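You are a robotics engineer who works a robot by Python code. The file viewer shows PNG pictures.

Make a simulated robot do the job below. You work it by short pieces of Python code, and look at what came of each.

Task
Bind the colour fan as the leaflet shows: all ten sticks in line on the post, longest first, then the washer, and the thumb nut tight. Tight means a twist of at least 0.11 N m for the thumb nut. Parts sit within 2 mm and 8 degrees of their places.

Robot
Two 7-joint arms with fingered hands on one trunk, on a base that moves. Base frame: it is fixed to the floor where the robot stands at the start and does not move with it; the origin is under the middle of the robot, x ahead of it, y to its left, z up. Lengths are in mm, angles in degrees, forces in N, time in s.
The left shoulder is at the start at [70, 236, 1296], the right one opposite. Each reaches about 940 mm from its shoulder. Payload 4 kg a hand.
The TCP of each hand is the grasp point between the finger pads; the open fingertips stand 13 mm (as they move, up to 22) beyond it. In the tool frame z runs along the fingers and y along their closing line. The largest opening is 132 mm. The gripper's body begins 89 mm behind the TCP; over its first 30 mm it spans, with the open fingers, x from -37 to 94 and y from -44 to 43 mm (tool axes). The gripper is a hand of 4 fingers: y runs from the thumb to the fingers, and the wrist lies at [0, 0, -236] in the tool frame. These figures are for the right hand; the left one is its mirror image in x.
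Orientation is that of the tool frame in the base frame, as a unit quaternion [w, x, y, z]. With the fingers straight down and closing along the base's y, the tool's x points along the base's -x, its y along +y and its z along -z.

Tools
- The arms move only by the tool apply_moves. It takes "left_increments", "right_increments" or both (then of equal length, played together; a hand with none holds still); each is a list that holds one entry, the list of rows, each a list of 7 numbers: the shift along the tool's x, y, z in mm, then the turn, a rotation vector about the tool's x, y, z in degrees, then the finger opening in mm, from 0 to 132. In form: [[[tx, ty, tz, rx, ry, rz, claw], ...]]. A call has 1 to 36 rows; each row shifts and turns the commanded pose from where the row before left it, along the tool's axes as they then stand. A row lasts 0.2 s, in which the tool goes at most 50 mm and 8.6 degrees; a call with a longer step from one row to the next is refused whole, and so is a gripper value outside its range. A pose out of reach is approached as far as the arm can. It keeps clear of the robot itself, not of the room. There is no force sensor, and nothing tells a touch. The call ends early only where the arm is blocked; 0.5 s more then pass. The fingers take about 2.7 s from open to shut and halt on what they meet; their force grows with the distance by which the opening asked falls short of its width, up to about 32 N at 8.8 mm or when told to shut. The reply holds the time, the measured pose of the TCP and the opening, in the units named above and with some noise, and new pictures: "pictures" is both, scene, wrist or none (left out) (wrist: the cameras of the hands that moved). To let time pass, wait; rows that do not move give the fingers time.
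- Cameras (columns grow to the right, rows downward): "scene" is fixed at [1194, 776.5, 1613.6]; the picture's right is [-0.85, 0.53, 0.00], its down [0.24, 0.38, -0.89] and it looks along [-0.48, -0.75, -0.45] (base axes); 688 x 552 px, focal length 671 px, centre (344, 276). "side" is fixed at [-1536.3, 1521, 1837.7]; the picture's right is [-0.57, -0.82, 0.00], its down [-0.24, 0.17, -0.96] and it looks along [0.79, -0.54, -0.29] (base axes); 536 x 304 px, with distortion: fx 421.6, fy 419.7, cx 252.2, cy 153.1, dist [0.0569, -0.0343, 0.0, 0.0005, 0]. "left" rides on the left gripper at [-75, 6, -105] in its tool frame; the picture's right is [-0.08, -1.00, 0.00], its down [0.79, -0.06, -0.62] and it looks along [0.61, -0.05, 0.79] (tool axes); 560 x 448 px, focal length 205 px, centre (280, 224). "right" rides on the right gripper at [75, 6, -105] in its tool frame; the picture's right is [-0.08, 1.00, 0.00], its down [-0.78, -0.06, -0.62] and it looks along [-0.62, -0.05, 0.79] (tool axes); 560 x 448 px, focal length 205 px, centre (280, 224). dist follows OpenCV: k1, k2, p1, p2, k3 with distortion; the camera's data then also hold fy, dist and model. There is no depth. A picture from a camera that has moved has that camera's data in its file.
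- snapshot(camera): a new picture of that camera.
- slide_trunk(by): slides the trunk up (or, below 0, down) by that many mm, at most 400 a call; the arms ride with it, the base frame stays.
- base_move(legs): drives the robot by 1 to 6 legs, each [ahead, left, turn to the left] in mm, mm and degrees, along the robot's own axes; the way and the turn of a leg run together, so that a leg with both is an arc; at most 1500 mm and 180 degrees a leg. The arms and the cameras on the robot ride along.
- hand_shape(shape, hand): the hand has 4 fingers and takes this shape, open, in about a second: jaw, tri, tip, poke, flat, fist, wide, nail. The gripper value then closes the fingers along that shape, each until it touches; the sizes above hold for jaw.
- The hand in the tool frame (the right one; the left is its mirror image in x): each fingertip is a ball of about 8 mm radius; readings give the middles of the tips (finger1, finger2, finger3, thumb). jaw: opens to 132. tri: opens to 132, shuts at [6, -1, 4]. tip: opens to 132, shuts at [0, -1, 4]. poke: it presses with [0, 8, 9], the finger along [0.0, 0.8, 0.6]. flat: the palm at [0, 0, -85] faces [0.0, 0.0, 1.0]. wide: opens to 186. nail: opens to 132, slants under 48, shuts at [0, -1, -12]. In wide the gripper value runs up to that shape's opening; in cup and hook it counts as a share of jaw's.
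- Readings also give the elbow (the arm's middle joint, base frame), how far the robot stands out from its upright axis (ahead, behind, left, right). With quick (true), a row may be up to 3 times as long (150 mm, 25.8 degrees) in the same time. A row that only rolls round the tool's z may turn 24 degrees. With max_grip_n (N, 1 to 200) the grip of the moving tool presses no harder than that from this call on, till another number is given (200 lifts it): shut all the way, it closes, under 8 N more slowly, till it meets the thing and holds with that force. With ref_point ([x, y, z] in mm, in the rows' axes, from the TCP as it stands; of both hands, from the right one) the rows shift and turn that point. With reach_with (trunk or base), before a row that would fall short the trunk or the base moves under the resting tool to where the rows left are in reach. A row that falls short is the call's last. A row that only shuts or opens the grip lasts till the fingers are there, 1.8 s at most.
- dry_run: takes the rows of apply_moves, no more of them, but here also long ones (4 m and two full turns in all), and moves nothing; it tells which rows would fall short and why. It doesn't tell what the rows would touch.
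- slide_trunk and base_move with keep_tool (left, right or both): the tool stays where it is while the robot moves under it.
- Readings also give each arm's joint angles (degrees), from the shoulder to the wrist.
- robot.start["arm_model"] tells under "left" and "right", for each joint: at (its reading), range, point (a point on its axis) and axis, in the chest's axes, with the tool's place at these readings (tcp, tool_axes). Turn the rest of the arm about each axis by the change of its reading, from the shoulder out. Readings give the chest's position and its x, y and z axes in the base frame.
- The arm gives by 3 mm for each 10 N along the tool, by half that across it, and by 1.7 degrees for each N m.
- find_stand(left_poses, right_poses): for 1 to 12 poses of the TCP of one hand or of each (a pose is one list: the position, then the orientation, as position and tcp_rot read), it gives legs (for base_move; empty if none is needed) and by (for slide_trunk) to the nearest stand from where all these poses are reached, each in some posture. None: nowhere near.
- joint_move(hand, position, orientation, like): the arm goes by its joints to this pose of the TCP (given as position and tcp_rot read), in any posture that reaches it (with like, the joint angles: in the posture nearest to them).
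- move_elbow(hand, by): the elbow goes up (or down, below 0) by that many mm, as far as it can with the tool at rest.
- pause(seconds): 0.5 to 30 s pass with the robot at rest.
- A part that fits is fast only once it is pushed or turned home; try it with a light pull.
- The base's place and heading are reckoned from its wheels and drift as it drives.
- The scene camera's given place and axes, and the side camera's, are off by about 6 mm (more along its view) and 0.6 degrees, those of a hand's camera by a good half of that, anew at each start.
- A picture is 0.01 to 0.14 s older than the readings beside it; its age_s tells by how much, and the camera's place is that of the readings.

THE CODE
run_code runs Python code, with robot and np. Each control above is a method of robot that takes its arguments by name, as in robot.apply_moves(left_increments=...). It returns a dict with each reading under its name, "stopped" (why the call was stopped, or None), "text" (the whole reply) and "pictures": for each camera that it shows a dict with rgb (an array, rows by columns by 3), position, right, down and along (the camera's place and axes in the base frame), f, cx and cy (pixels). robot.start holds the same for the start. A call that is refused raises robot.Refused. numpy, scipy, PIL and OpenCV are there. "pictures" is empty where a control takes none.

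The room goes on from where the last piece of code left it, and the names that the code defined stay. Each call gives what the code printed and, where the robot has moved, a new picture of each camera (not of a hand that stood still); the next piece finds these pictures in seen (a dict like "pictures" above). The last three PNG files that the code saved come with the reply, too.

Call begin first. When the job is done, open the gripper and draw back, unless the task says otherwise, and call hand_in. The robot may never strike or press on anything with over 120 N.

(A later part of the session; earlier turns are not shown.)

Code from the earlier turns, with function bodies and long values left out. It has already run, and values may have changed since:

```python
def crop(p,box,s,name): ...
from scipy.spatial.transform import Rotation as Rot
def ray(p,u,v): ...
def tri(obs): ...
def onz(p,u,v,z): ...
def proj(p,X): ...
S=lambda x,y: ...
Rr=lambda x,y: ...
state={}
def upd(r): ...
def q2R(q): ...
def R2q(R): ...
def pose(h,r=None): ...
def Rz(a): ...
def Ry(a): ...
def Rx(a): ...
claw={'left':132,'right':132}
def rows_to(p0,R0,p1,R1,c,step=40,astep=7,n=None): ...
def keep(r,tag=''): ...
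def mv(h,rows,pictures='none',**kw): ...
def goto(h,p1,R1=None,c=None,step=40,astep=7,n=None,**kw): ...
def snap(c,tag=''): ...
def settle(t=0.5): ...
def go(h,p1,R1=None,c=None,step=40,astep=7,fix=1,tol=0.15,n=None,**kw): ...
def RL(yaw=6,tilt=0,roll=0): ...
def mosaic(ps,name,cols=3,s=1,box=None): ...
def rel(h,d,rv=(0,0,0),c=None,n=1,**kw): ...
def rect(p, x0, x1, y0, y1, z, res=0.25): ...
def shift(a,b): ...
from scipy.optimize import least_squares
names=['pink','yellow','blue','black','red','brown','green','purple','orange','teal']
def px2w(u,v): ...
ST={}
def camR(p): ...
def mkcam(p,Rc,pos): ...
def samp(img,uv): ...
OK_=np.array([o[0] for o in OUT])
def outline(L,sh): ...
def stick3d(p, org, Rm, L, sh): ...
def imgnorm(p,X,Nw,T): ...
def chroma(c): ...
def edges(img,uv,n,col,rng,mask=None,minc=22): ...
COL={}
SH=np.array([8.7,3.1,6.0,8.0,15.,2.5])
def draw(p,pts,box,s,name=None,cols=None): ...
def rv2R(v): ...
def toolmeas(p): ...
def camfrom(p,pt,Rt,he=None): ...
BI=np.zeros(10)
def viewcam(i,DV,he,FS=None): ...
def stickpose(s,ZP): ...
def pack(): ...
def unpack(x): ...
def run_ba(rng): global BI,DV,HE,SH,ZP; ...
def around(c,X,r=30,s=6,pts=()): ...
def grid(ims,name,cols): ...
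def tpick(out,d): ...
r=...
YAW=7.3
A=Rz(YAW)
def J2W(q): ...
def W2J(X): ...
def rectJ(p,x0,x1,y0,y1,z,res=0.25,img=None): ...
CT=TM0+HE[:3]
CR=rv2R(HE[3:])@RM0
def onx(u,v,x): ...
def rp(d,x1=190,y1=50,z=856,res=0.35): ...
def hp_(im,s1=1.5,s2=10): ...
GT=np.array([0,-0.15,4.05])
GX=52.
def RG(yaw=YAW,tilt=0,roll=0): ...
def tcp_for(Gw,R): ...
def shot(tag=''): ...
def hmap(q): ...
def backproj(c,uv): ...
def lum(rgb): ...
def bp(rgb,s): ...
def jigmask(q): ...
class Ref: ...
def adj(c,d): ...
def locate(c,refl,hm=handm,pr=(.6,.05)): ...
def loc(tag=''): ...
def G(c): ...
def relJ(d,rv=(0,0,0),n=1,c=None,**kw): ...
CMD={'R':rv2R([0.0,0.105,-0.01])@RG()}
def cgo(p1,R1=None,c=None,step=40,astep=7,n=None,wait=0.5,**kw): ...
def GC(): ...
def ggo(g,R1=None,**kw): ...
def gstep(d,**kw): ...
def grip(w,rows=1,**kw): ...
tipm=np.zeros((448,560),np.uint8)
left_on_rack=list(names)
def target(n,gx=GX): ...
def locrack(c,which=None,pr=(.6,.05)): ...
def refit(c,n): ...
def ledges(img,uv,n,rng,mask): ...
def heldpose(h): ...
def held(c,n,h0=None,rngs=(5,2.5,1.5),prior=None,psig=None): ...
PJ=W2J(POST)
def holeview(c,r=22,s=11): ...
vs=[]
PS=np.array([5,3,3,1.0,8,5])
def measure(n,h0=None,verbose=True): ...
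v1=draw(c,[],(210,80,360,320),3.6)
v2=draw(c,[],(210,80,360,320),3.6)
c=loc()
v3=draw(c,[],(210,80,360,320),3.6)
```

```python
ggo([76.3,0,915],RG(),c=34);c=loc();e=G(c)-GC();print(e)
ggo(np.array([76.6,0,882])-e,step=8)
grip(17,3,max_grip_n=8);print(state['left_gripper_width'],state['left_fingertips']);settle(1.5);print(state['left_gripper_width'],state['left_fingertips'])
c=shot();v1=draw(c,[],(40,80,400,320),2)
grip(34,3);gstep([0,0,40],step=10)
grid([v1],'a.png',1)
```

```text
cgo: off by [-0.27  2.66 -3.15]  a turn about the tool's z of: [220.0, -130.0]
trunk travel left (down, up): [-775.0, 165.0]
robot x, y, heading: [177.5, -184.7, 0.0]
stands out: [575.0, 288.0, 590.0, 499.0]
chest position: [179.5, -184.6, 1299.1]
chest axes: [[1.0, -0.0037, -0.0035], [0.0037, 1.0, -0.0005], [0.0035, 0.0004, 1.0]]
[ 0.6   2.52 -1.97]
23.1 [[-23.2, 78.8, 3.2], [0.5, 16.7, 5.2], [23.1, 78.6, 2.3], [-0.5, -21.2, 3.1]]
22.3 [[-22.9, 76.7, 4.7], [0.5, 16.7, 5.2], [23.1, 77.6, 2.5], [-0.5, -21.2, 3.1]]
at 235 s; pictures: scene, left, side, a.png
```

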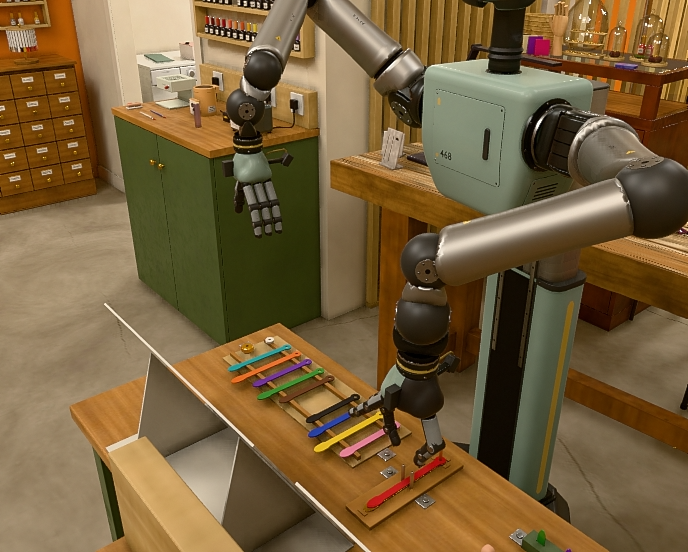

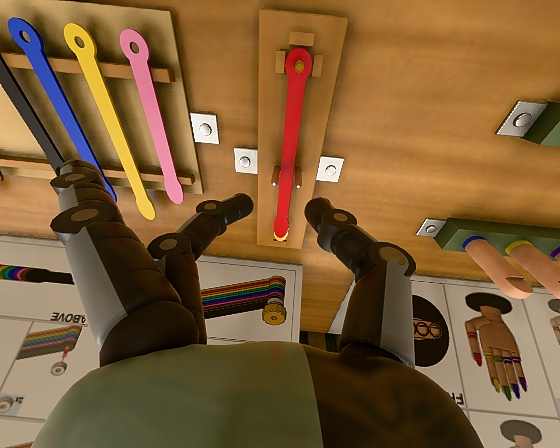

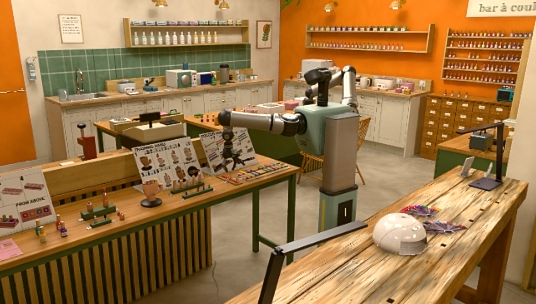

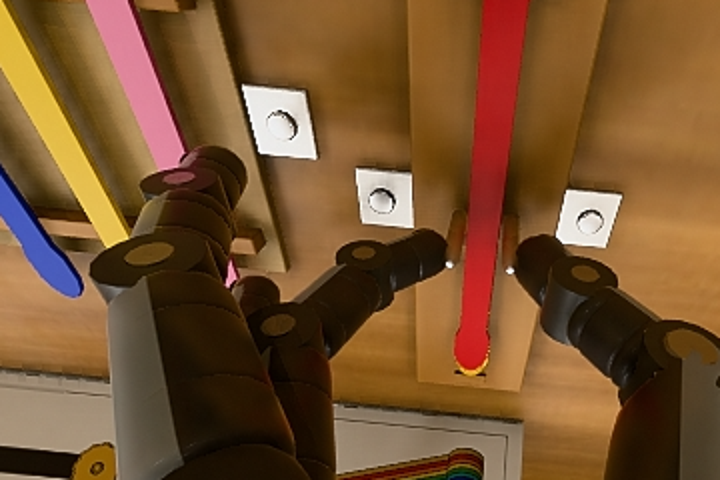

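```python
def cgo(p1,R1=None,c=None,step=40,astep=7,n=None,wait=0.5,**kw):
    R1=CMD['R'] if R1 is None else R1;p1=np.array(p1,float)
    r=mv('left',rows_to(CMD['p'],CMD['R'],p1,R1,claw['left'] if c is None else c,step,astep,n),**kw)
    CMD['p'],CMD['R']=p1,R1
    if r.get('stopped'): raise RuntimeError(r['text'])
    if wait: settle(wait)
    e=np.linalg.norm(pose('left')[0]-p1)
    if wait and e>6: print('cgo: off by',pose('left')[0]-p1)
    return r
HOLD={}
def held(c,n,h0=None,rngs=(5,2.5,1.5),z0=None,roll0=0.):
    h=np.array([-GX,0,0,0,0,0.]) if h0 is None else h0.copy();L=ST[n][3]
    tc=mkcam(c,CR,CT);hp=h.copy();hp[3]=roll0;psig=np.array([5,3,4,0.7,8,5])
    for rng in rngs:
        X,Nw,T=stick3d(tc,*heldpose(h),L,SH);uv,nn=imgnorm(tc,X,Nw,T);o,ok=edges(c['rgb'],uv,nn,COL[n],rng,tipm);ok&=OK_!=1
        def f(x):
            org,Rm=heldpose(x[:6]);Xs=stick3d(tc,org,Rm,L,SH)[0];gz=Rm.T@(GT-org)
            return np.r_[(((o-proj(tc,Xs))*nn).sum(1)-x[6])[ok]/0.3,(x[:6]-hp)/psig,(x[6]-BI[names.index(n)])/0.4,0 if z0 is None else (gz[2]-z0)/0.4]
        x=least_squares(f,np.r_[h,0],loss='soft_l1').x;h=x[:6]
    return h,x[6],ok.sum(),np.median(np.abs(f(x)[:ok.sum()]))*0.3
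def measure(n,h0=None,verbose=True):
    c=loc();h,b,k,res=held(c,n,HOLD['h'] if h0 is None else h0,z0=HOLD['z0'],roll0=HOLD['roll']);org,Rm=heldpose(h);HOLD['h']=h
    hole=W2J(c['pt']+c['Rt']@org);ang=Rot.from_matrix(A.T@c['Rt']@Rm).as_rotvec(degrees=True)
    c['h']=h;c['hole']=hole;c['ang']=ang;c['k']=k
    if verbose:print('hole-post',hole-PJ,'ang',ang,'h',h,'n',k,round(res,2),'ncc',round(c['ncc'],2),'G',G(c))
    return c
def approach(n,roll=0,w=17,dy=0.):
    tg,yaw=target(n)
    if GC()[2]<915:gstep([0,0,918-GC()[2]],step=15)
    ggo([tg[0],tg[1],918],RG(yaw,0,roll),c=w);ggo([tg[0],tg[1],886],step=12)
    c=locrack(shot());s,k=refit(c,n);print(n,'refit',(s-ST[n])[:3],k,'G-GC',G(c)-GC(),c['n'],round(c['res'],2))
    if k>20 and np.abs(s-ST[n]).max()>0.5: ST[n]=s;tg,yaw=target(n)
    aim=tg+[0,dy,0.3]
    for z in (877,870,None):
        t=aim.copy()
        if z:t[2]=z
        ggo(GC()+t-G(c),RG(yaw,0,roll),step=2.5);c=locrack(shot());print(' at',G(c)-tg)
    for i in range(3):
        e=aim-G(c)
        if abs(e[2])<0.6 and abs(e[1])<0.8:break
        gstep(e*0.8,step=1);c=locrack(shot());print(' at',G(c)-tg)
    HOLD.update(n=n,z0=G(c)[2]-tg[2],roll=-roll/2,c0=c,tg=tg,hroll=roll)
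    return c
def close_lift(n,force=10):
    grip(4,3,max_grip_n=force);left_on_rack.remove(n);c1=shot()
    gstep([0,0,12],step=3);c2=shot()
    h0=np.array([-GX,0,0,-HOLD['hroll'],0,0.])
    hs=[held(k,n,h0,roll0=-HOLD['hroll'])[0] for k in(HOLD['c0'],c1)]+[held(c2,n,h0,z0=HOLD['z0'],roll0=HOLD['roll'])[0]]
    print('width',state['left_gripper_width'],'z0',HOLD['z0'],*hs);HOLD['h']=hs[2]
    return [draw(k,[],(200,80,370,320),3) for k in(HOLD['c0'],c1,c2)],c2
c=approach('orange',roll=-5.5,w=16,dy=-0.7)
draw(c,[],(0,40,400,320),3.5,'a.png');print(state['left_gripper_width'],state['left_fingertips'],state['left_joint angles'])
```

```text
orange refit [-0.13 -0.12  0.09] 47 G-GC [-1.72  1.47  0.14] 273 0.29
 at [ 0.02 -1.46 11.16]
 at [ 0.98 -0.34  5.19]
 at [-0.27 -0.69  2.29]
 at [-0.31 -0.56  2.16]
 at [-0.26 -0.72  2.31]
cgo: off by [-1.57  0.21  5.96]
 at [-0.18 -0.65  2.34]
15.5 [[-23.4, 101.1, -9.8], [0.1, 15.5, 5.6], [23.2, 103.6, -12.3], [-0.3, -17.3, 2.7]] [91.1, 5.3, -113.0, 77.9, -59.2, 6.7, 81.9]
at 248 s; pictures: scene, left, side, a.png
```

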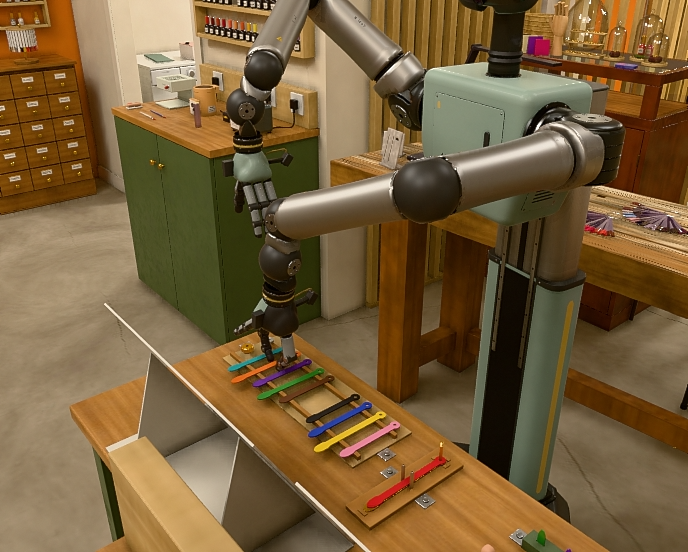

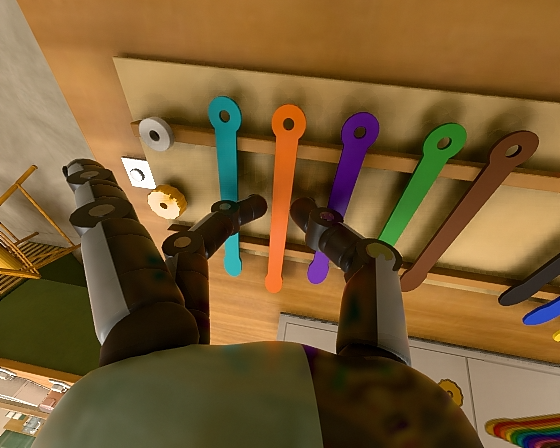

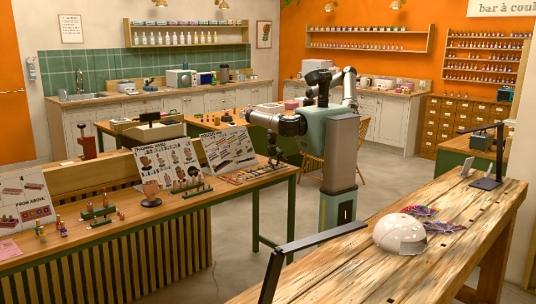

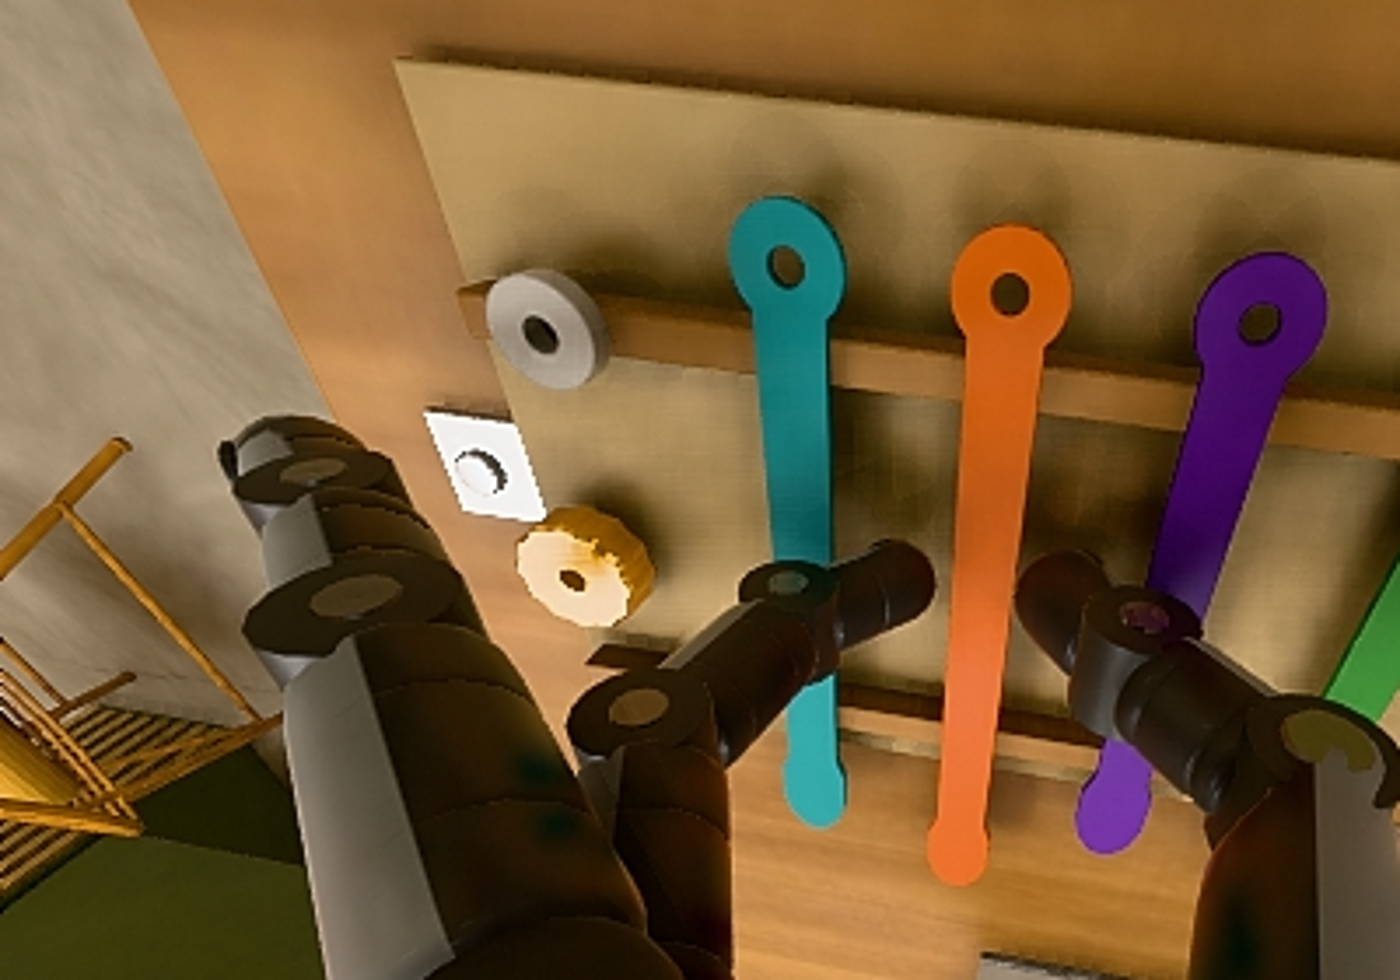

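```python
print(GC()-HOLD['tg'])
gstep([0,0,4.5],step=1.5);c=locrack(shot());print(G(c)-HOLD['tg'],GC()-HOLD['tg'])
for m in ('teal','purple','orange'): s,k=refit(c,m);print(m,(s-ST[m])[:3],k)
for i in range(3):
    if G(c)[2]-HOLD['tg'][2]>2.55:break
    gstep([0,0,1]);c=locrack(shot());print(G(c)-HOLD['tg'],GC()-HOLD['tg'])
HOLD.update(z0=G(c)[2]-HOLD['tg'][2],c0=c)
vs,c2=close_lift('orange');grid(vs,'a.png',3)
```

```text
[ 1.39 -1.88 -4.48]
[-0.32 -2.5   3.51] [ 1.39 -1.88  0.02]
teal [-0.05  0.1   0.13] 49
purple [-0.13  0.09 -0.02] 45
orange [-0.19 -0.66  0.24] 46
width 5.7 z0 3.5118290369362057 [-52.13   2.06  -0.77   5.66   1.03   0.43] [-51.99   0.77  -0.44   5.58   0.42   0.2 ] [-51.77  -2.02  -5.78  31.87  -0.5    0.3 ]
at 254 s; pictures: scene, left, side, a.png
```

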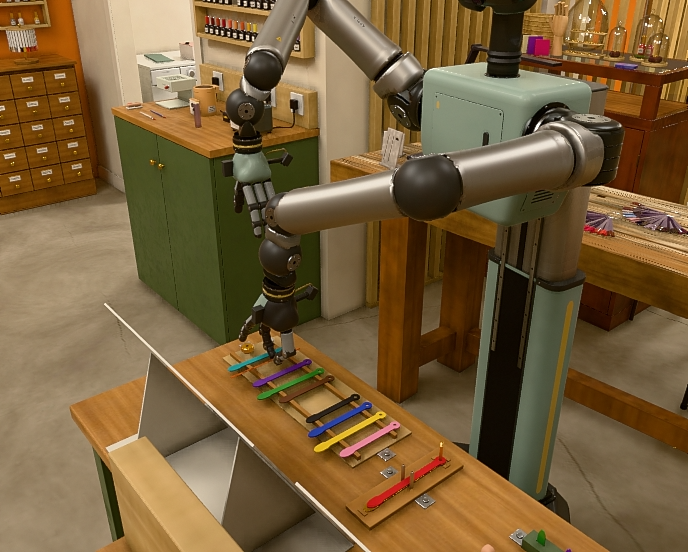

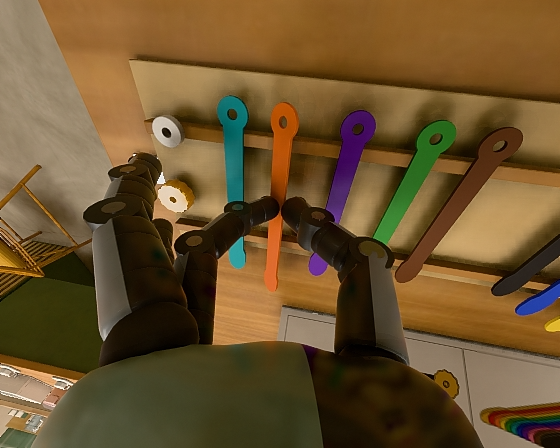

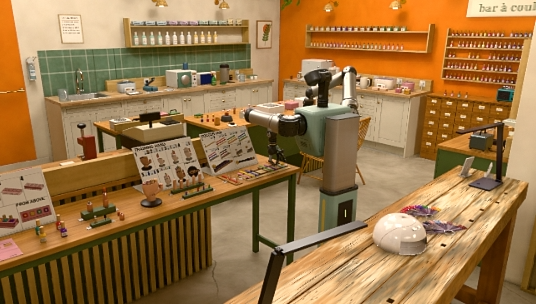

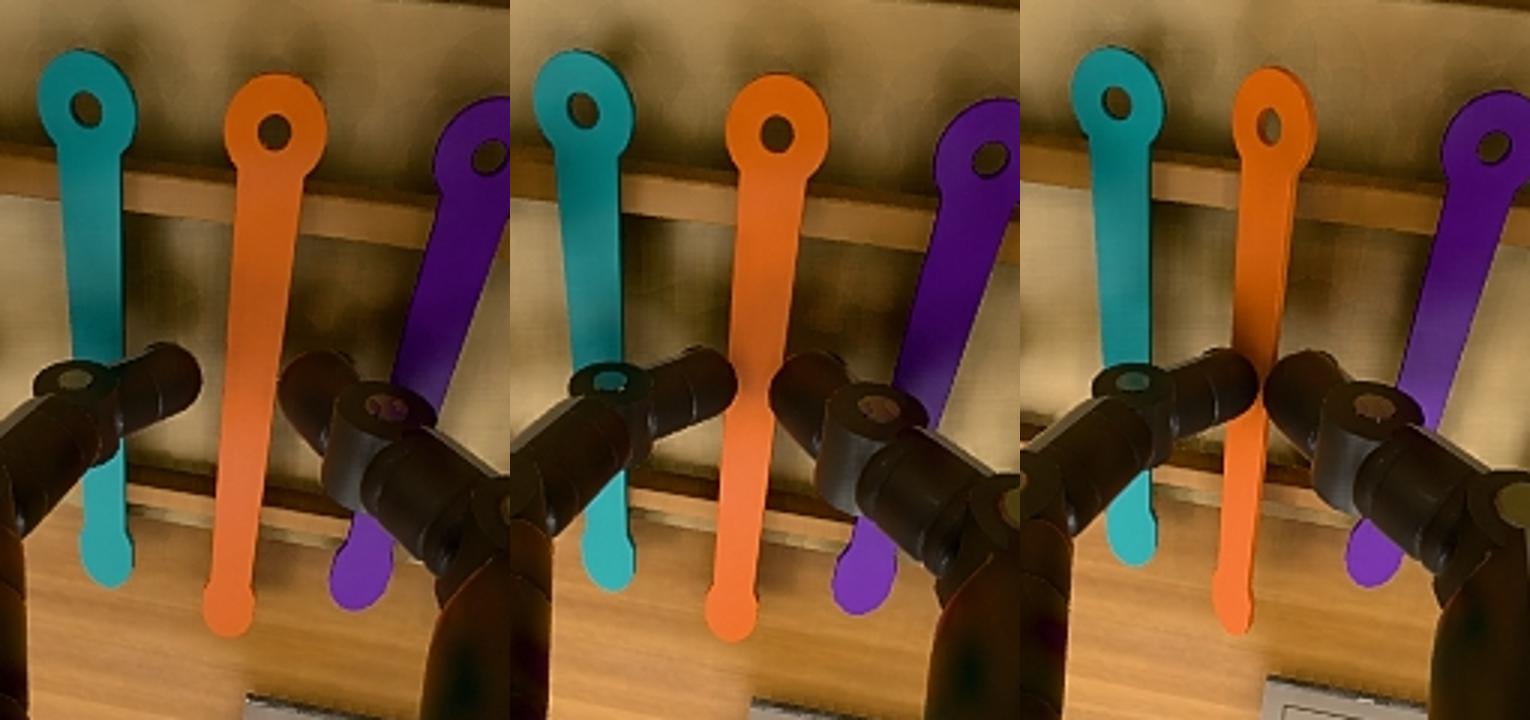

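```python
gstep([0,0,-10],step=2.5);c=shot();v1=draw(c,[],(200,80,370,320),3)
grip(17,3);c=shot();v2=draw(c,[],(200,80,370,320),3)
gstep([0,0,20],step=5);c=locrack(shot());v3=draw(c,[],(200,80,370,320),3)
left_on_rack.append('orange')
for m in ('teal','purple','orange'): s,k=refit(c,m);print(m,(s-ST[m])[:3],k)
grid([v1,v2,v3],'a.png',3)
```

```text
teal [-0.11  0.05  0.07] 48
purple [-0.1  -0.03  0.02] 41
orange [-0.59 -0.06 -0.39] 45
at 259 s; pictures: scene, left, side, a.png
```

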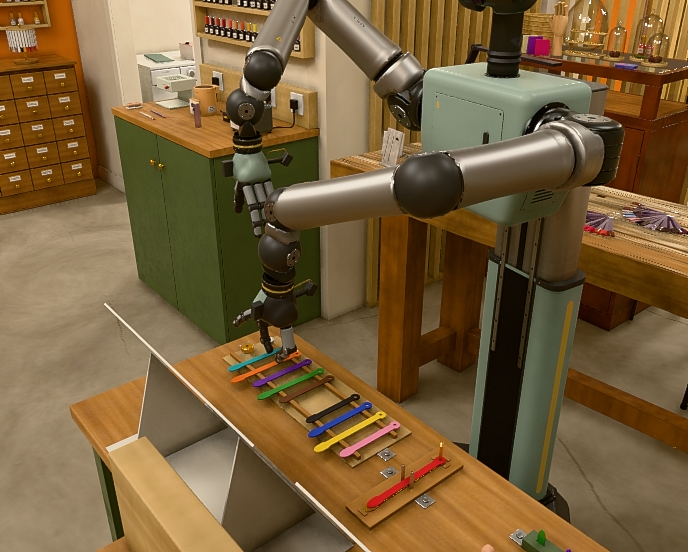

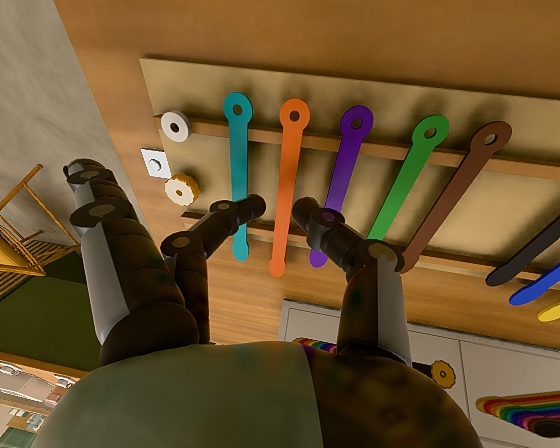

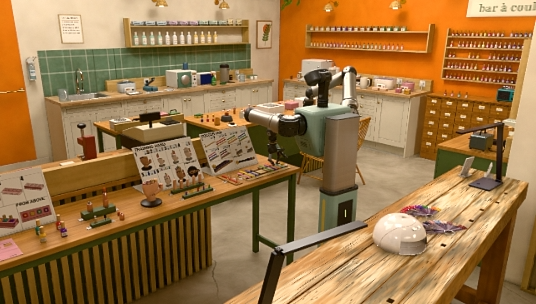

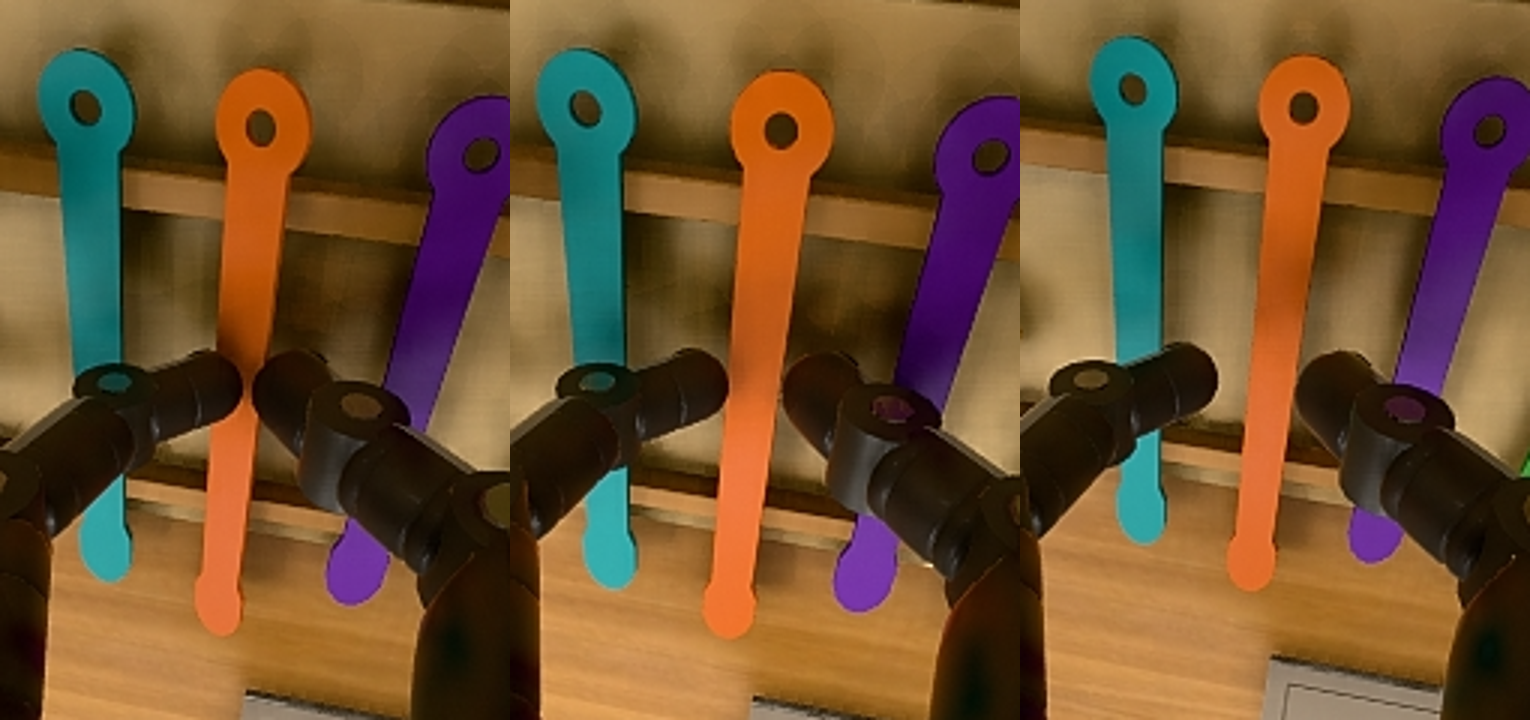

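```python
ST['orange']=refit(c,'orange')[0]
gstep([0,0,920-GC()[2]],step=15)
ggo([76.3,0,920],RG(),c=30);ggo([76.3,0,905],step=8);c=loc();e=G(c)-GC();print(e)
ggo(np.array([76.6,0,882])-e,step=8);settle(1)
def ft(t=''):print(t,state['time_s'],state['left_gripper_width'],state['left_fingertips'])
ft()
t0=state['time_s'];mv('left',[[0.01,0,0,0,0,0,21]],max_grip_n=10);ft('w21')
for i in range(4):settle();ft()
mv('left',[[0,0,0,0,0,0,30]]*2);settle(2);ft('open')
mv('left',[[-0.01,0,0,0,0,0,16]],max_grip_n=10);ft('w16')
for i in range(4):settle();ft()
mv('left',[[0,0,0,0,0,0,30]]*2);settle(2);ft('open')
```

```text
[-0.67  3.4   0.77]
 268.3 30.9 [[-22.9, 102.7, -11.7], [-0.4, 23.1, 5.1], [23.5, 102.2, -12.4], [0.0, -25.5, 2.5]]
w21 269.6 23.8 [[-23.0, 89.9, -1.7], [0.0, 16.2, 3.8], [23.0, 91.2, -1.9], [0.7, -21.7, 2.9]]
 270.1 23.8 [[-22.7, 81.7, 2.3], [0.0, 16.2, 3.8], [22.9, 81.2, 3.1], [0.7, -21.7, 2.9]]
 270.6 23.8 [[-22.5, 79.5, 3.7], [0.0, 16.2, 3.8], [23.3, 78.4, 3.7], [0.7, -21.7, 2.9]]
 271.1 23.8 [[-22.5, 79.5, 3.7], [0.0, 16.2, 3.8], [23.3, 78.4, 3.7], [0.7, -21.7, 2.9]]
 271.6 23.8 [[-22.5, 79.5, 3.7], [0.0, 16.2, 3.8], [23.3, 78.4, 3.7], [0.7, -21.7, 2.9]]
open 274.6 28.6 [[-22.5, 79.5, 3.7], [-0.5, 18.5, 4.1], [23.3, 78.4, 3.7], [0.1, -24.4, 2.2]]
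w16 275.7 22.6 [[-22.7, 94.0, -5.0], [0.2, 16.1, 4.8], [23.1, 94.2, -5.2], [0.7, -21.6, 3.1]]
 276.2 22.7 [[-23.4, 88.0, -0.5], [0.2, 16.1, 4.8], [22.7, 84.4, 0.5], [0.7, -21.6, 3.1]]
 276.7 22.7 [[-22.9, 86.6, 0.0], [0.2, 16.1, 4.8], [23.1, 77.8, 3.6], [0.7, -21.6, 3.1]]
 277.2 22.7 [[-23.6, 79.2, 3.3], [0.2, 16.1, 4.8], [23.1, 77.8, 3.6], [0.7, -21.6, 3.1]]
 277.8 22.7 [[-23.0, 77.9, 3.0], [0.2, 16.1, 4.8], [23.1, 77.8, 3.6], [0.7, -21.6, 3.1]]
open 281.4 30.1 [[-23.0, 98.5, -7.9], [-0.1, 23.3, 4.9], [23.5, 102.4, -11.4], [-0.6, -25.1, 3.4]]
at 281 s; pictures: scene, left, side
```

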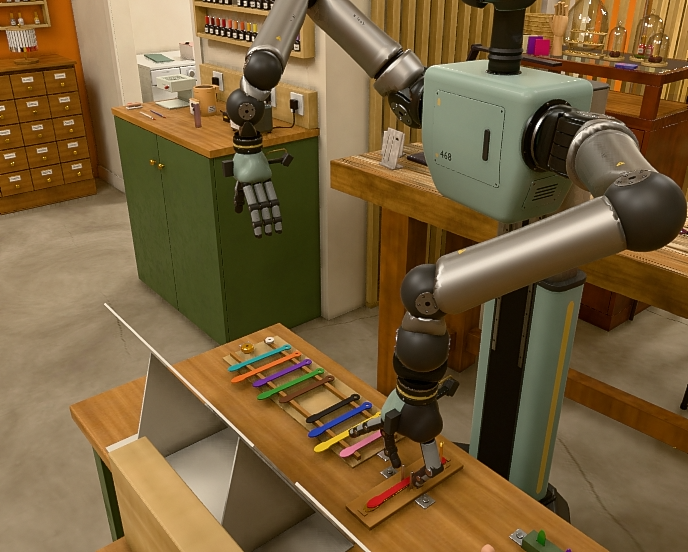

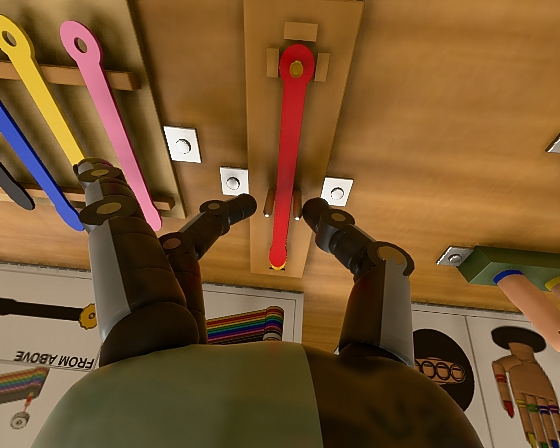

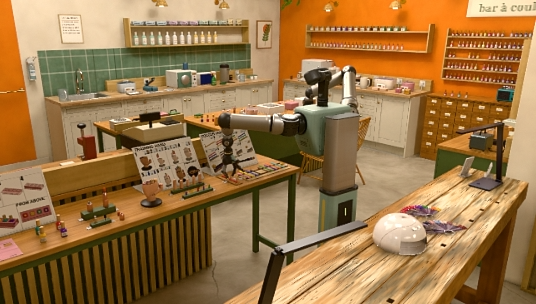

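```python
gstep([0,0,38],step=10)
def approach(n,roll=0,w=17,dy=0.):
    tg,yaw=target(n)
    if GC()[2]<915:gstep([0,0,918-GC()[2]],step=15)
    ggo([tg[0],tg[1],918],RG(yaw,0,roll),c=w+6);ggo([tg[0],tg[1],886],step=12,c=w)
    c=locrack(shot());s,k=refit(c,n);print(n,'refit',(s-ST[n])[:3],k,'G-GC',G(c)-GC(),c['n'],round(c['res'],2),'w',state['left_gripper_width'])
    if k>20 and np.abs(s-ST[n]).max()>0.5: ST[n]=s;tg,yaw=target(n)
    aim=tg+[0,dy,0.3]
    for z in (877,870,None):
        t=aim.copy()
        if z:t[2]=z
        ggo(GC()+t-G(c),RG(yaw,0,roll),step=2.5);c=locrack(shot());print(' at',G(c)-tg)
    for i in range(2):
        e=aim-G(c)
        if abs(e[2])<0.7 and abs(e[1])<1.0:break
        gstep(e*0.8,step=1);c=locrack(shot());print(' at',G(c)-tg)
    HOLD.update(n=n,z0=G(c)[2]-tg[2],roll=-roll/2,c0=c,tg=tg,hroll=roll)
    return c
def close_lift(n,force=10,nwait=4):
    up=CMD['R'].T@np.array([0,0,3.]);rows=[[0.02*(-1)**i,0,0,0,0,0,2] for i in range(nwait)]+[[float(x) for x in up]+[0,0,0,2]]*5
    t0=state['time_s'];mv('left',rows,max_grip_n=force);CMD['p']=CMD['p']+[0,0,15];t1=state['time_s'];settle(1)
    left_on_rack.remove(n);c2=shot()
    h0=np.array([-GX,0,0,-HOLD['hroll'],0,0.])
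    hs=[held(HOLD['c0'],n,h0,roll0=-HOLD['hroll'])[0],held(c2,n,h0,z0=HOLD['z0'],roll0=HOLD['roll'])[0]]
    print('took',t1-t0,'width',state['left_gripper_width'],'z0',HOLD['z0'],*hs);HOLD['h']=hs[1]
    return [draw(k,[],(130,80,370,320),3) for k in(HOLD['c0'],c2)],c2
c=approach('orange',w=16.5,dy=0.2)
draw(c,[],(0,40,400,320),3,'a.png');print(state['left_gripper_width'],state['left_fingertips'],GC()-HOLD['tg'])
```

```text
orange refit [ 0.05  0.08 -0.11] 49 G-GC [-0.57  0.93 -1.47] 288 0.29 w 16.5
 at [-1.87  0.35 12.34]
 at [ 0.2  -0.03  5.25]
 at [-0.01  0.71  1.17]
 at [0.11 0.52 0.89]
16.9 [[-22.9, 103.0, -12.3], [-0.1, 16.4, 5.4], [22.7, 102.8, -12.5], [0.0, -18.4, 2.4]] [ 2.24 -1.06 -0.11]
at 294 s; pictures: scene, left, side, a.png
```

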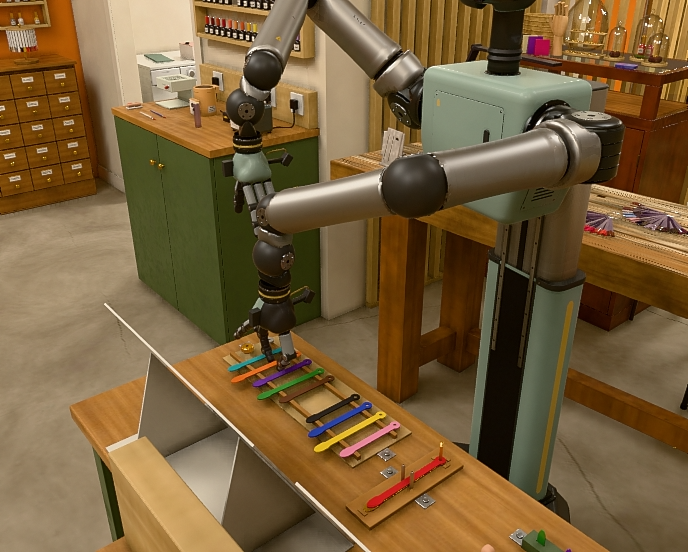

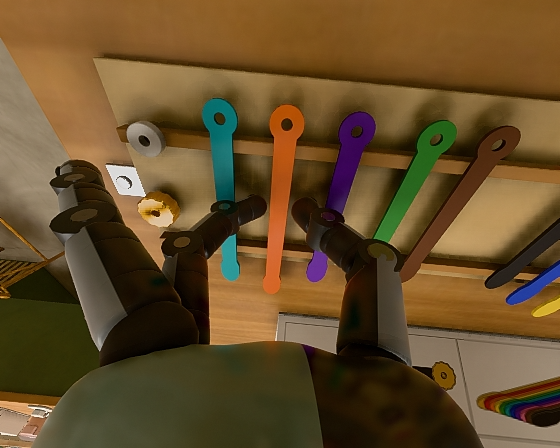

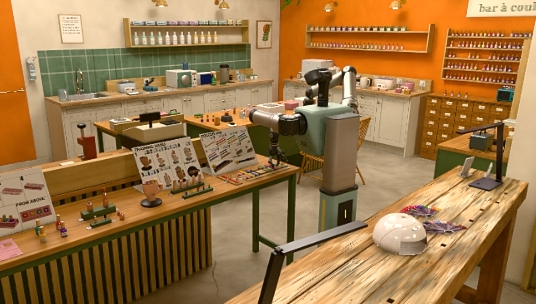

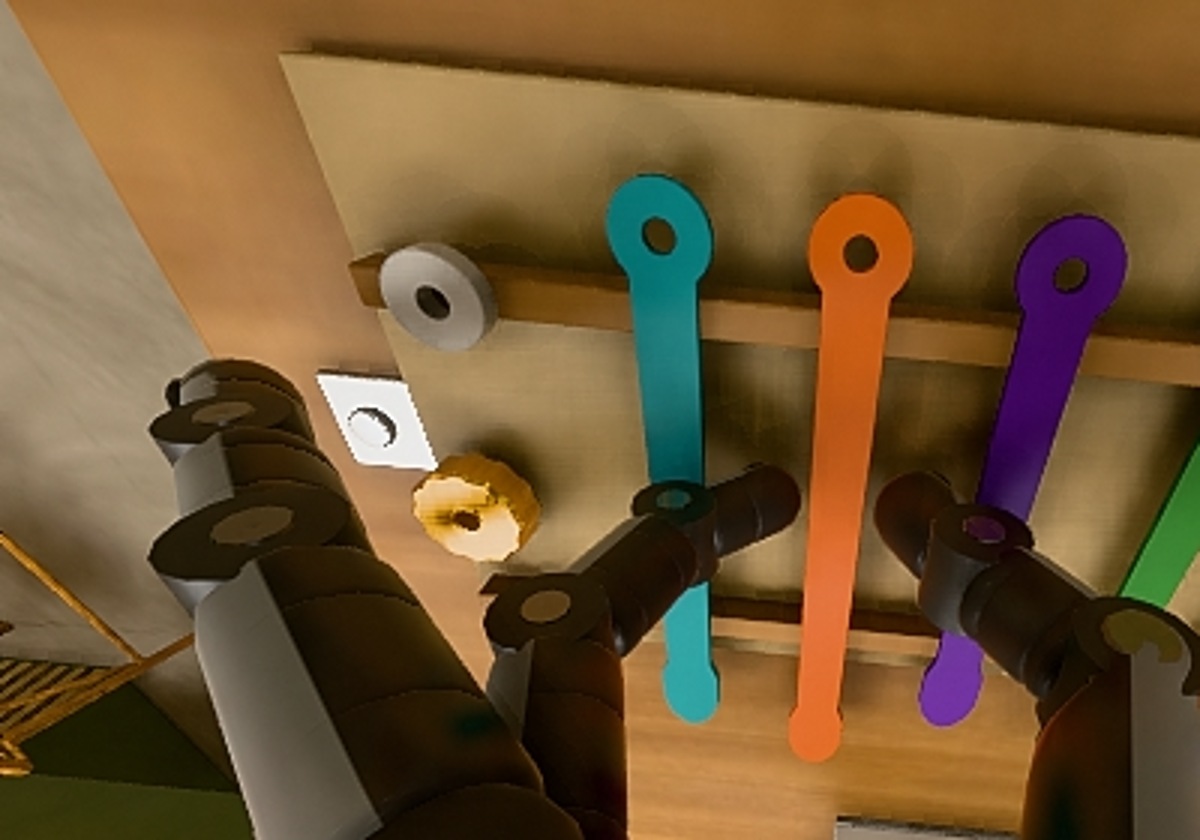

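```python
vs,c2=close_lift('orange');grid(vs,'a.png',2)
```

```text
took 2.8000000000000114 width 10.4 z0 0.8921687837777199 [-52.06  -0.42   0.39   0.29   0.69  -0.06] [-51.66   0.77   0.31   0.25   1.53  -0.47]
at 298 s; pictures: scene, left, side, a.png
```

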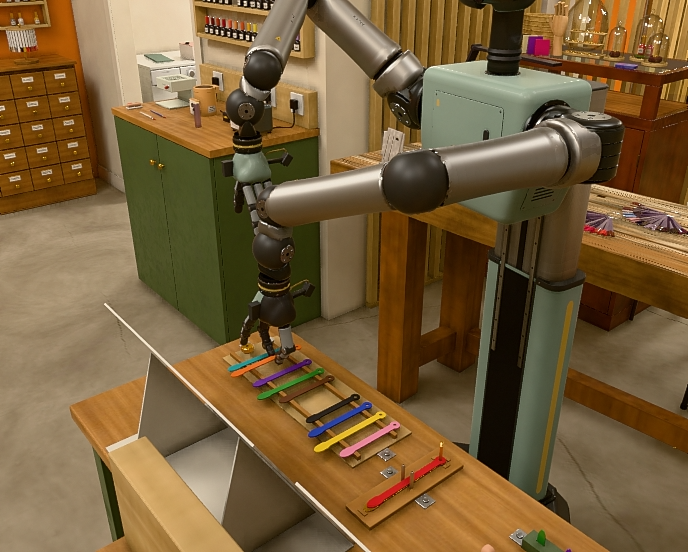

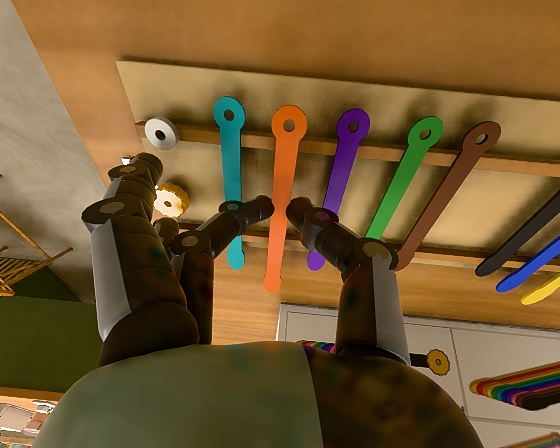

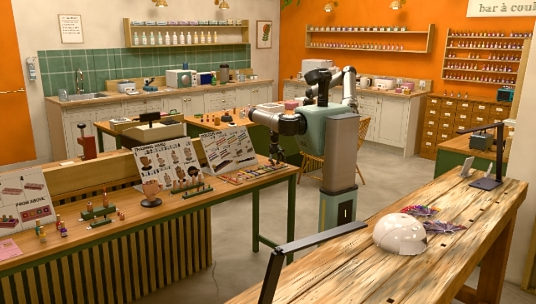

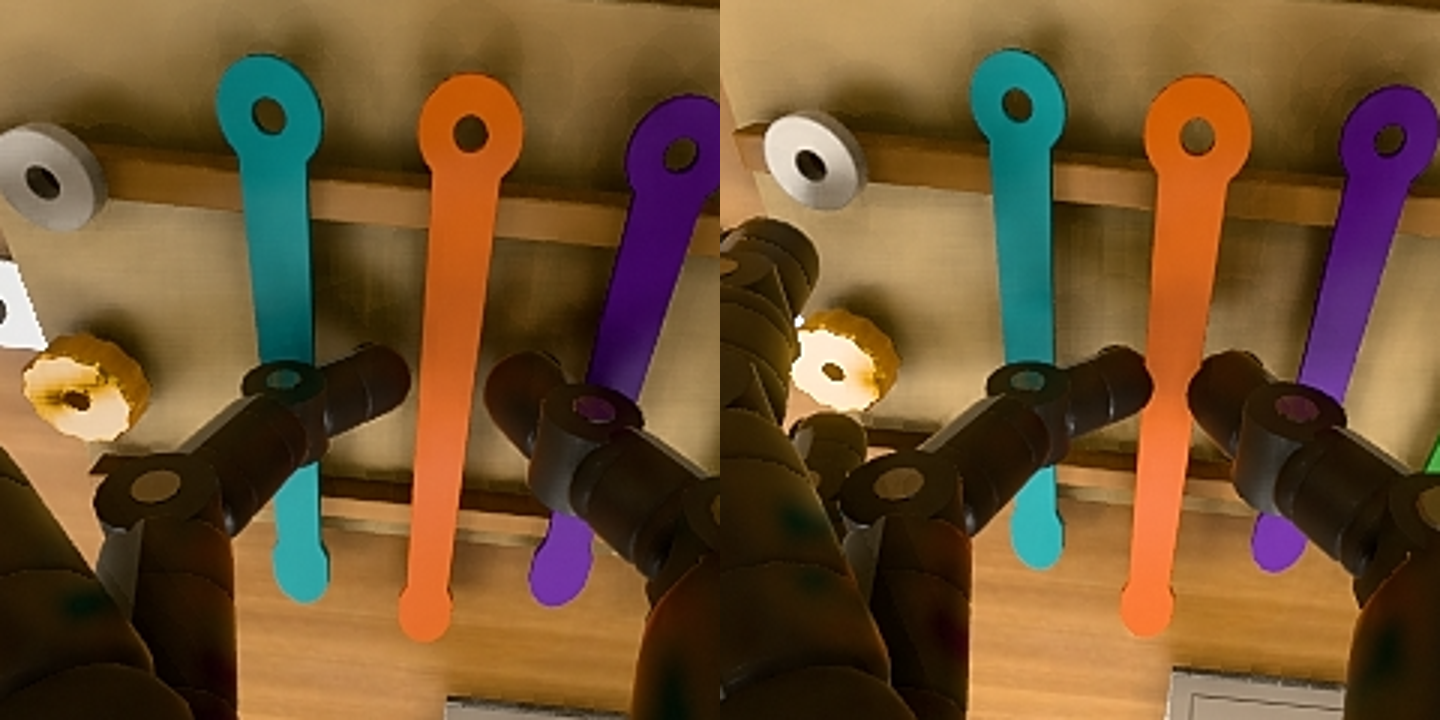

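```python
def hover(n):
    gstep([0,0,921-GC()[2]],step=12)
    h=HOLD['h'];R=RG(YAW-h[5]+0.0)
    ggo([PJ[0]-h[0],PJ[1]-h[1],921],R,step=30);gstep([0,0,-8],step=4)
    c=measure(n)
    for z in (7,3.6):
        e=c['hole']-PJ
        R=Rz(-c['ang'][2]*0.8)@CMD['R'] if abs(c['ang'][2])>0.3 and z==7 else CMD['R']
        dy=0 if R is CMD['R'] else -GX*np.radians(c['ang'][2]*0.8)
        ggo(GC()+[-e[0],-e[1]+dy,z-e[2]],R,step=1.5);c=measure(n)
    for i in range(4):
        e=c['hole']-PJ
        if np.hypot(e[0],e[1])<0.5:break
        gstep([-0.8*e[0],-0.8*e[1],0]);c=measure(n)
    return c
def ovl(c,n,box=(235,90,335,310),s=3):
    tc=mkcam(c,CR,CT);return draw(c,[proj(tc,stick3d(tc,*heldpose(c['h']),ST[n][3],SH)[0])],box,s)
c=hover('orange');grid([holeview(c),ovl(c,'orange')],'a.png',2)
```

```text
hole-post [ 0.41 -0.12 13.02] ang [-0.03  2.42 -0.31] h [-51.29   0.83   1.35  -0.04   2.6   -0.46] n 43 0.17 ncc 0.98 G [ 52.1   -0.96 912.07]
hole-post [ 0.66 -0.21  7.57] ang [ 0.05  2.24 -0.22] h [-51.08   0.72   0.86   0.03   2.43  -0.36] n 42 0.24 ncc 0.97 G [ 52.15  -0.95 907.12]
hole-post [-0.9  -0.88  3.29] ang [-0.12  2.31 -0.34] h [-50.93   0.82   1.    -0.13   2.49  -0.5 ] n 38 0.26 ncc 0.98 G [ 50.43  -1.72 902.69]
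hole-post [-0.53  1.02  3.17] ang [-0.11  2.2  -0.43] h [-50.97   0.94   0.83  -0.12   2.36  -0.6 ] n 38 0.24 ncc 0.98 G [ 50.84   0.08 902.73]
hole-post [-0.04  0.52  3.22] ang [ 0.36  2.26 -0.37] h [-50.97   0.93   0.86   0.34   2.41  -0.53] n 37 0.24 ncc 0.98 G [ 51.34  -0.42 902.73]
hole-post [0.49 0.08 2.97] ang [ 0.28  2.12 -0.49] h [-50.97   0.99   0.59   0.26   2.26  -0.65] n 39 0.22 ncc 0.97 G [ 51.86  -0.91 902.75]
at 312 s; pictures: scene, left, side, a.png
```

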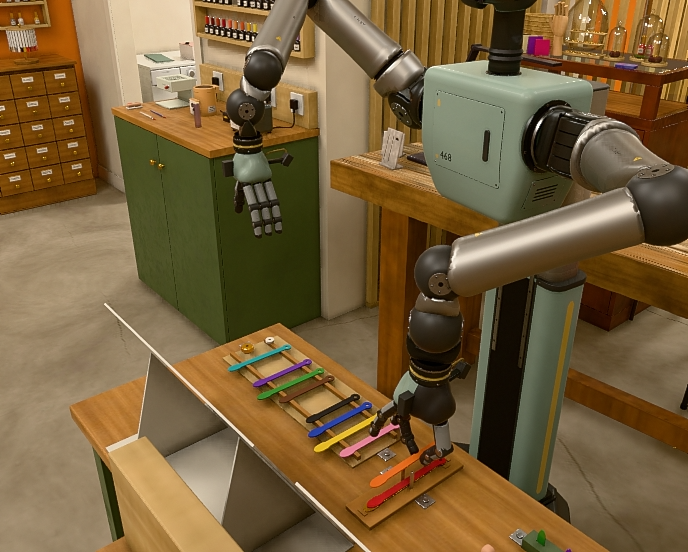

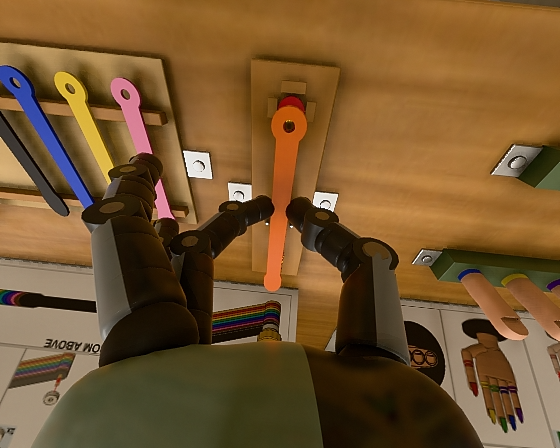

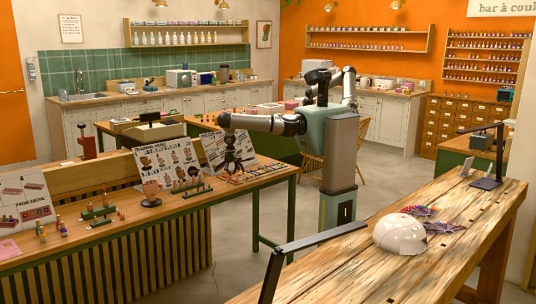

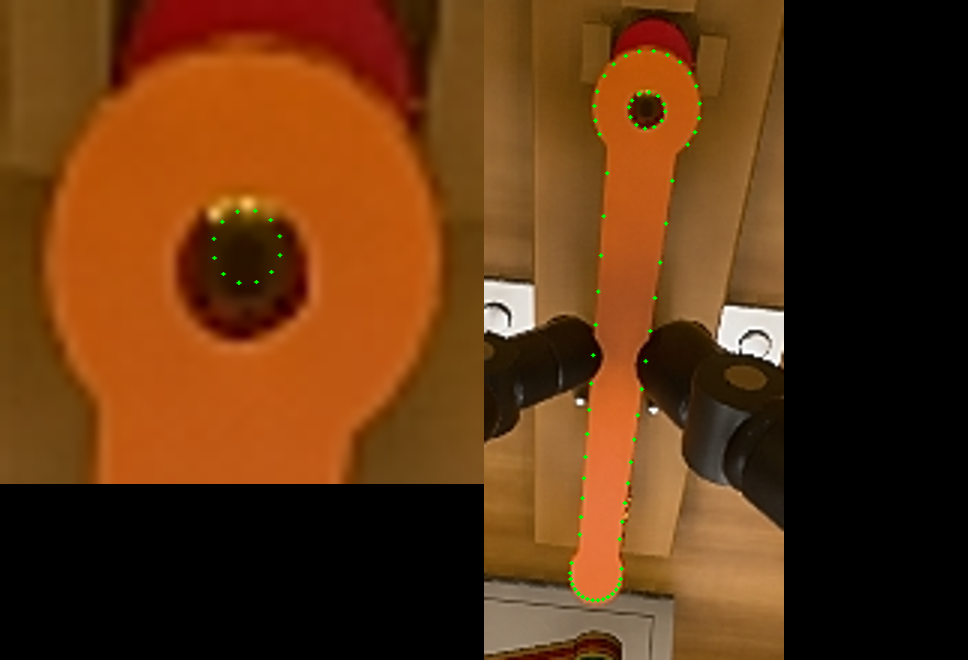

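```python
placed=['red'];TH=2.5
def thread(n,c):
    zf=860+TH*len(placed)+TH/2
    zrel=max(869.7,zf+2.0+HOLD['z0']);p0=c['h'][4];vs=[]
    steps=[2.5,2.5,3,3,4,4,5,5,5,5,5,5];i=0
    while G(c)[2]>zrel+0.8 and i<len(steps):
        e=c['hole']-PJ;dz=min(steps[i],G(c)[2]-zrel);i+=1
        gstep([-0.6*e[0],-0.6*e[1],-dz],step=1.6);c=measure(n)
        if i in(2,4):vs.append(holeview(c,26,7))
        if c['h'][4]-p0>4 or c['k']<12:
            print('TILT');vs.append(holeview(c,26,7));return c,vs,False
    vs.append(holeview(c,26,7))
    return c,vs,G(c)[2]<zrel+1.5
def release(n):
    grip(19,2);gstep([0,0,912-GC()[2]],step=8);placed.append(n)
    c=loc();return c,draw(c,[],(245,80,325,270),3)
c,vs,ok=thread('orange',c)
if ok: c,v=release('orange');vs.append(v)
grid(vs,'a.png',4)
```

```text
hole-post [ 0.5  -1.02  0.78] ang [ 0.3   2.2  -0.17] h [-51.11   0.29   0.48   0.26   2.31  -0.35] n 37 0.33 ncc 0.98 G [ 52.01  -1.3  900.64]
hole-post [ 1.02  0.26 -3.7 ] ang [-0.01  1.52 -0.26] h [-50.59   0.46  -0.96  -0.03   1.74  -0.41] n 38 0.22 ncc 0.98 G [ 52.01  -0.22 897.7 ]
hole-post [ 0.82  0.25 -6.34] ang [ 0.1   0.86 -0.09] h [-50.43   0.3   -2.1    0.08   1.03  -0.29] n 37 0.32 ncc 0.98 G [ 51.65  -0.03 896.16]
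hole-post [-0.15 -0.95 -8.3 ] ang [ 0.09  0.72 -0.08] h [-50.99   0.18  -0.52   0.06   0.79  -0.2 ] n 34 0.3 ncc 0.97 G [ 51.24  -1.18 892.53]
hole-post [  0.69  -0.44 -14.33] ang [ 0.08 -1.26  0.77] h [-49.53   0.38  -1.89   0.03  -1.17   0.62] n 35 0.38 ncc 0.96 G [ 50.62  -0.84 887.89]
hole-post [  0.48  -0.21 -19.97] ang [ 0.08 -3.18  0.8 ] h [-49.42   0.16  -3.1    0.04  -3.     0.61] n 35 0.46 ncc 0.96 G [ 50.3   -0.36 883.52]
hole-post [  1.21   0.08 -25.72] ang [ 0.17 -4.58  0.57] h [-49.18   0.31  -4.21   0.12  -4.48   0.38] n 35 0.57 ncc 0.95 G [ 50.78  -0.21 878.82]
hole-post [  1.09  -0.53 -32.85] ang [ 0.   -7.11  0.79] h [-48.57  -0.12  -6.69  -0.01  -6.9    0.68] n 27 0.35 ncc 0.93 G [ 50.03  -0.47 874.26]
hole-post [  0.49   0.32 -31.99] ang [-0.11 -6.2   0.62] h [-49.13   0.29  -2.18  -0.02  -5.96   0.46] n 36 0.5 ncc 0.91 G [ 50.     0.02 870.64]
hole-post [  0.89   0.68 -36.08] ang [-0.1  -7.68  0.38] h [-48.74   0.57  -5.15  -0.    -7.39   0.24] n 35 0.39 ncc 0.9 G [ 50.     0.09 869.56]
at 329 s; pictures: scene, left, side, a.png
```

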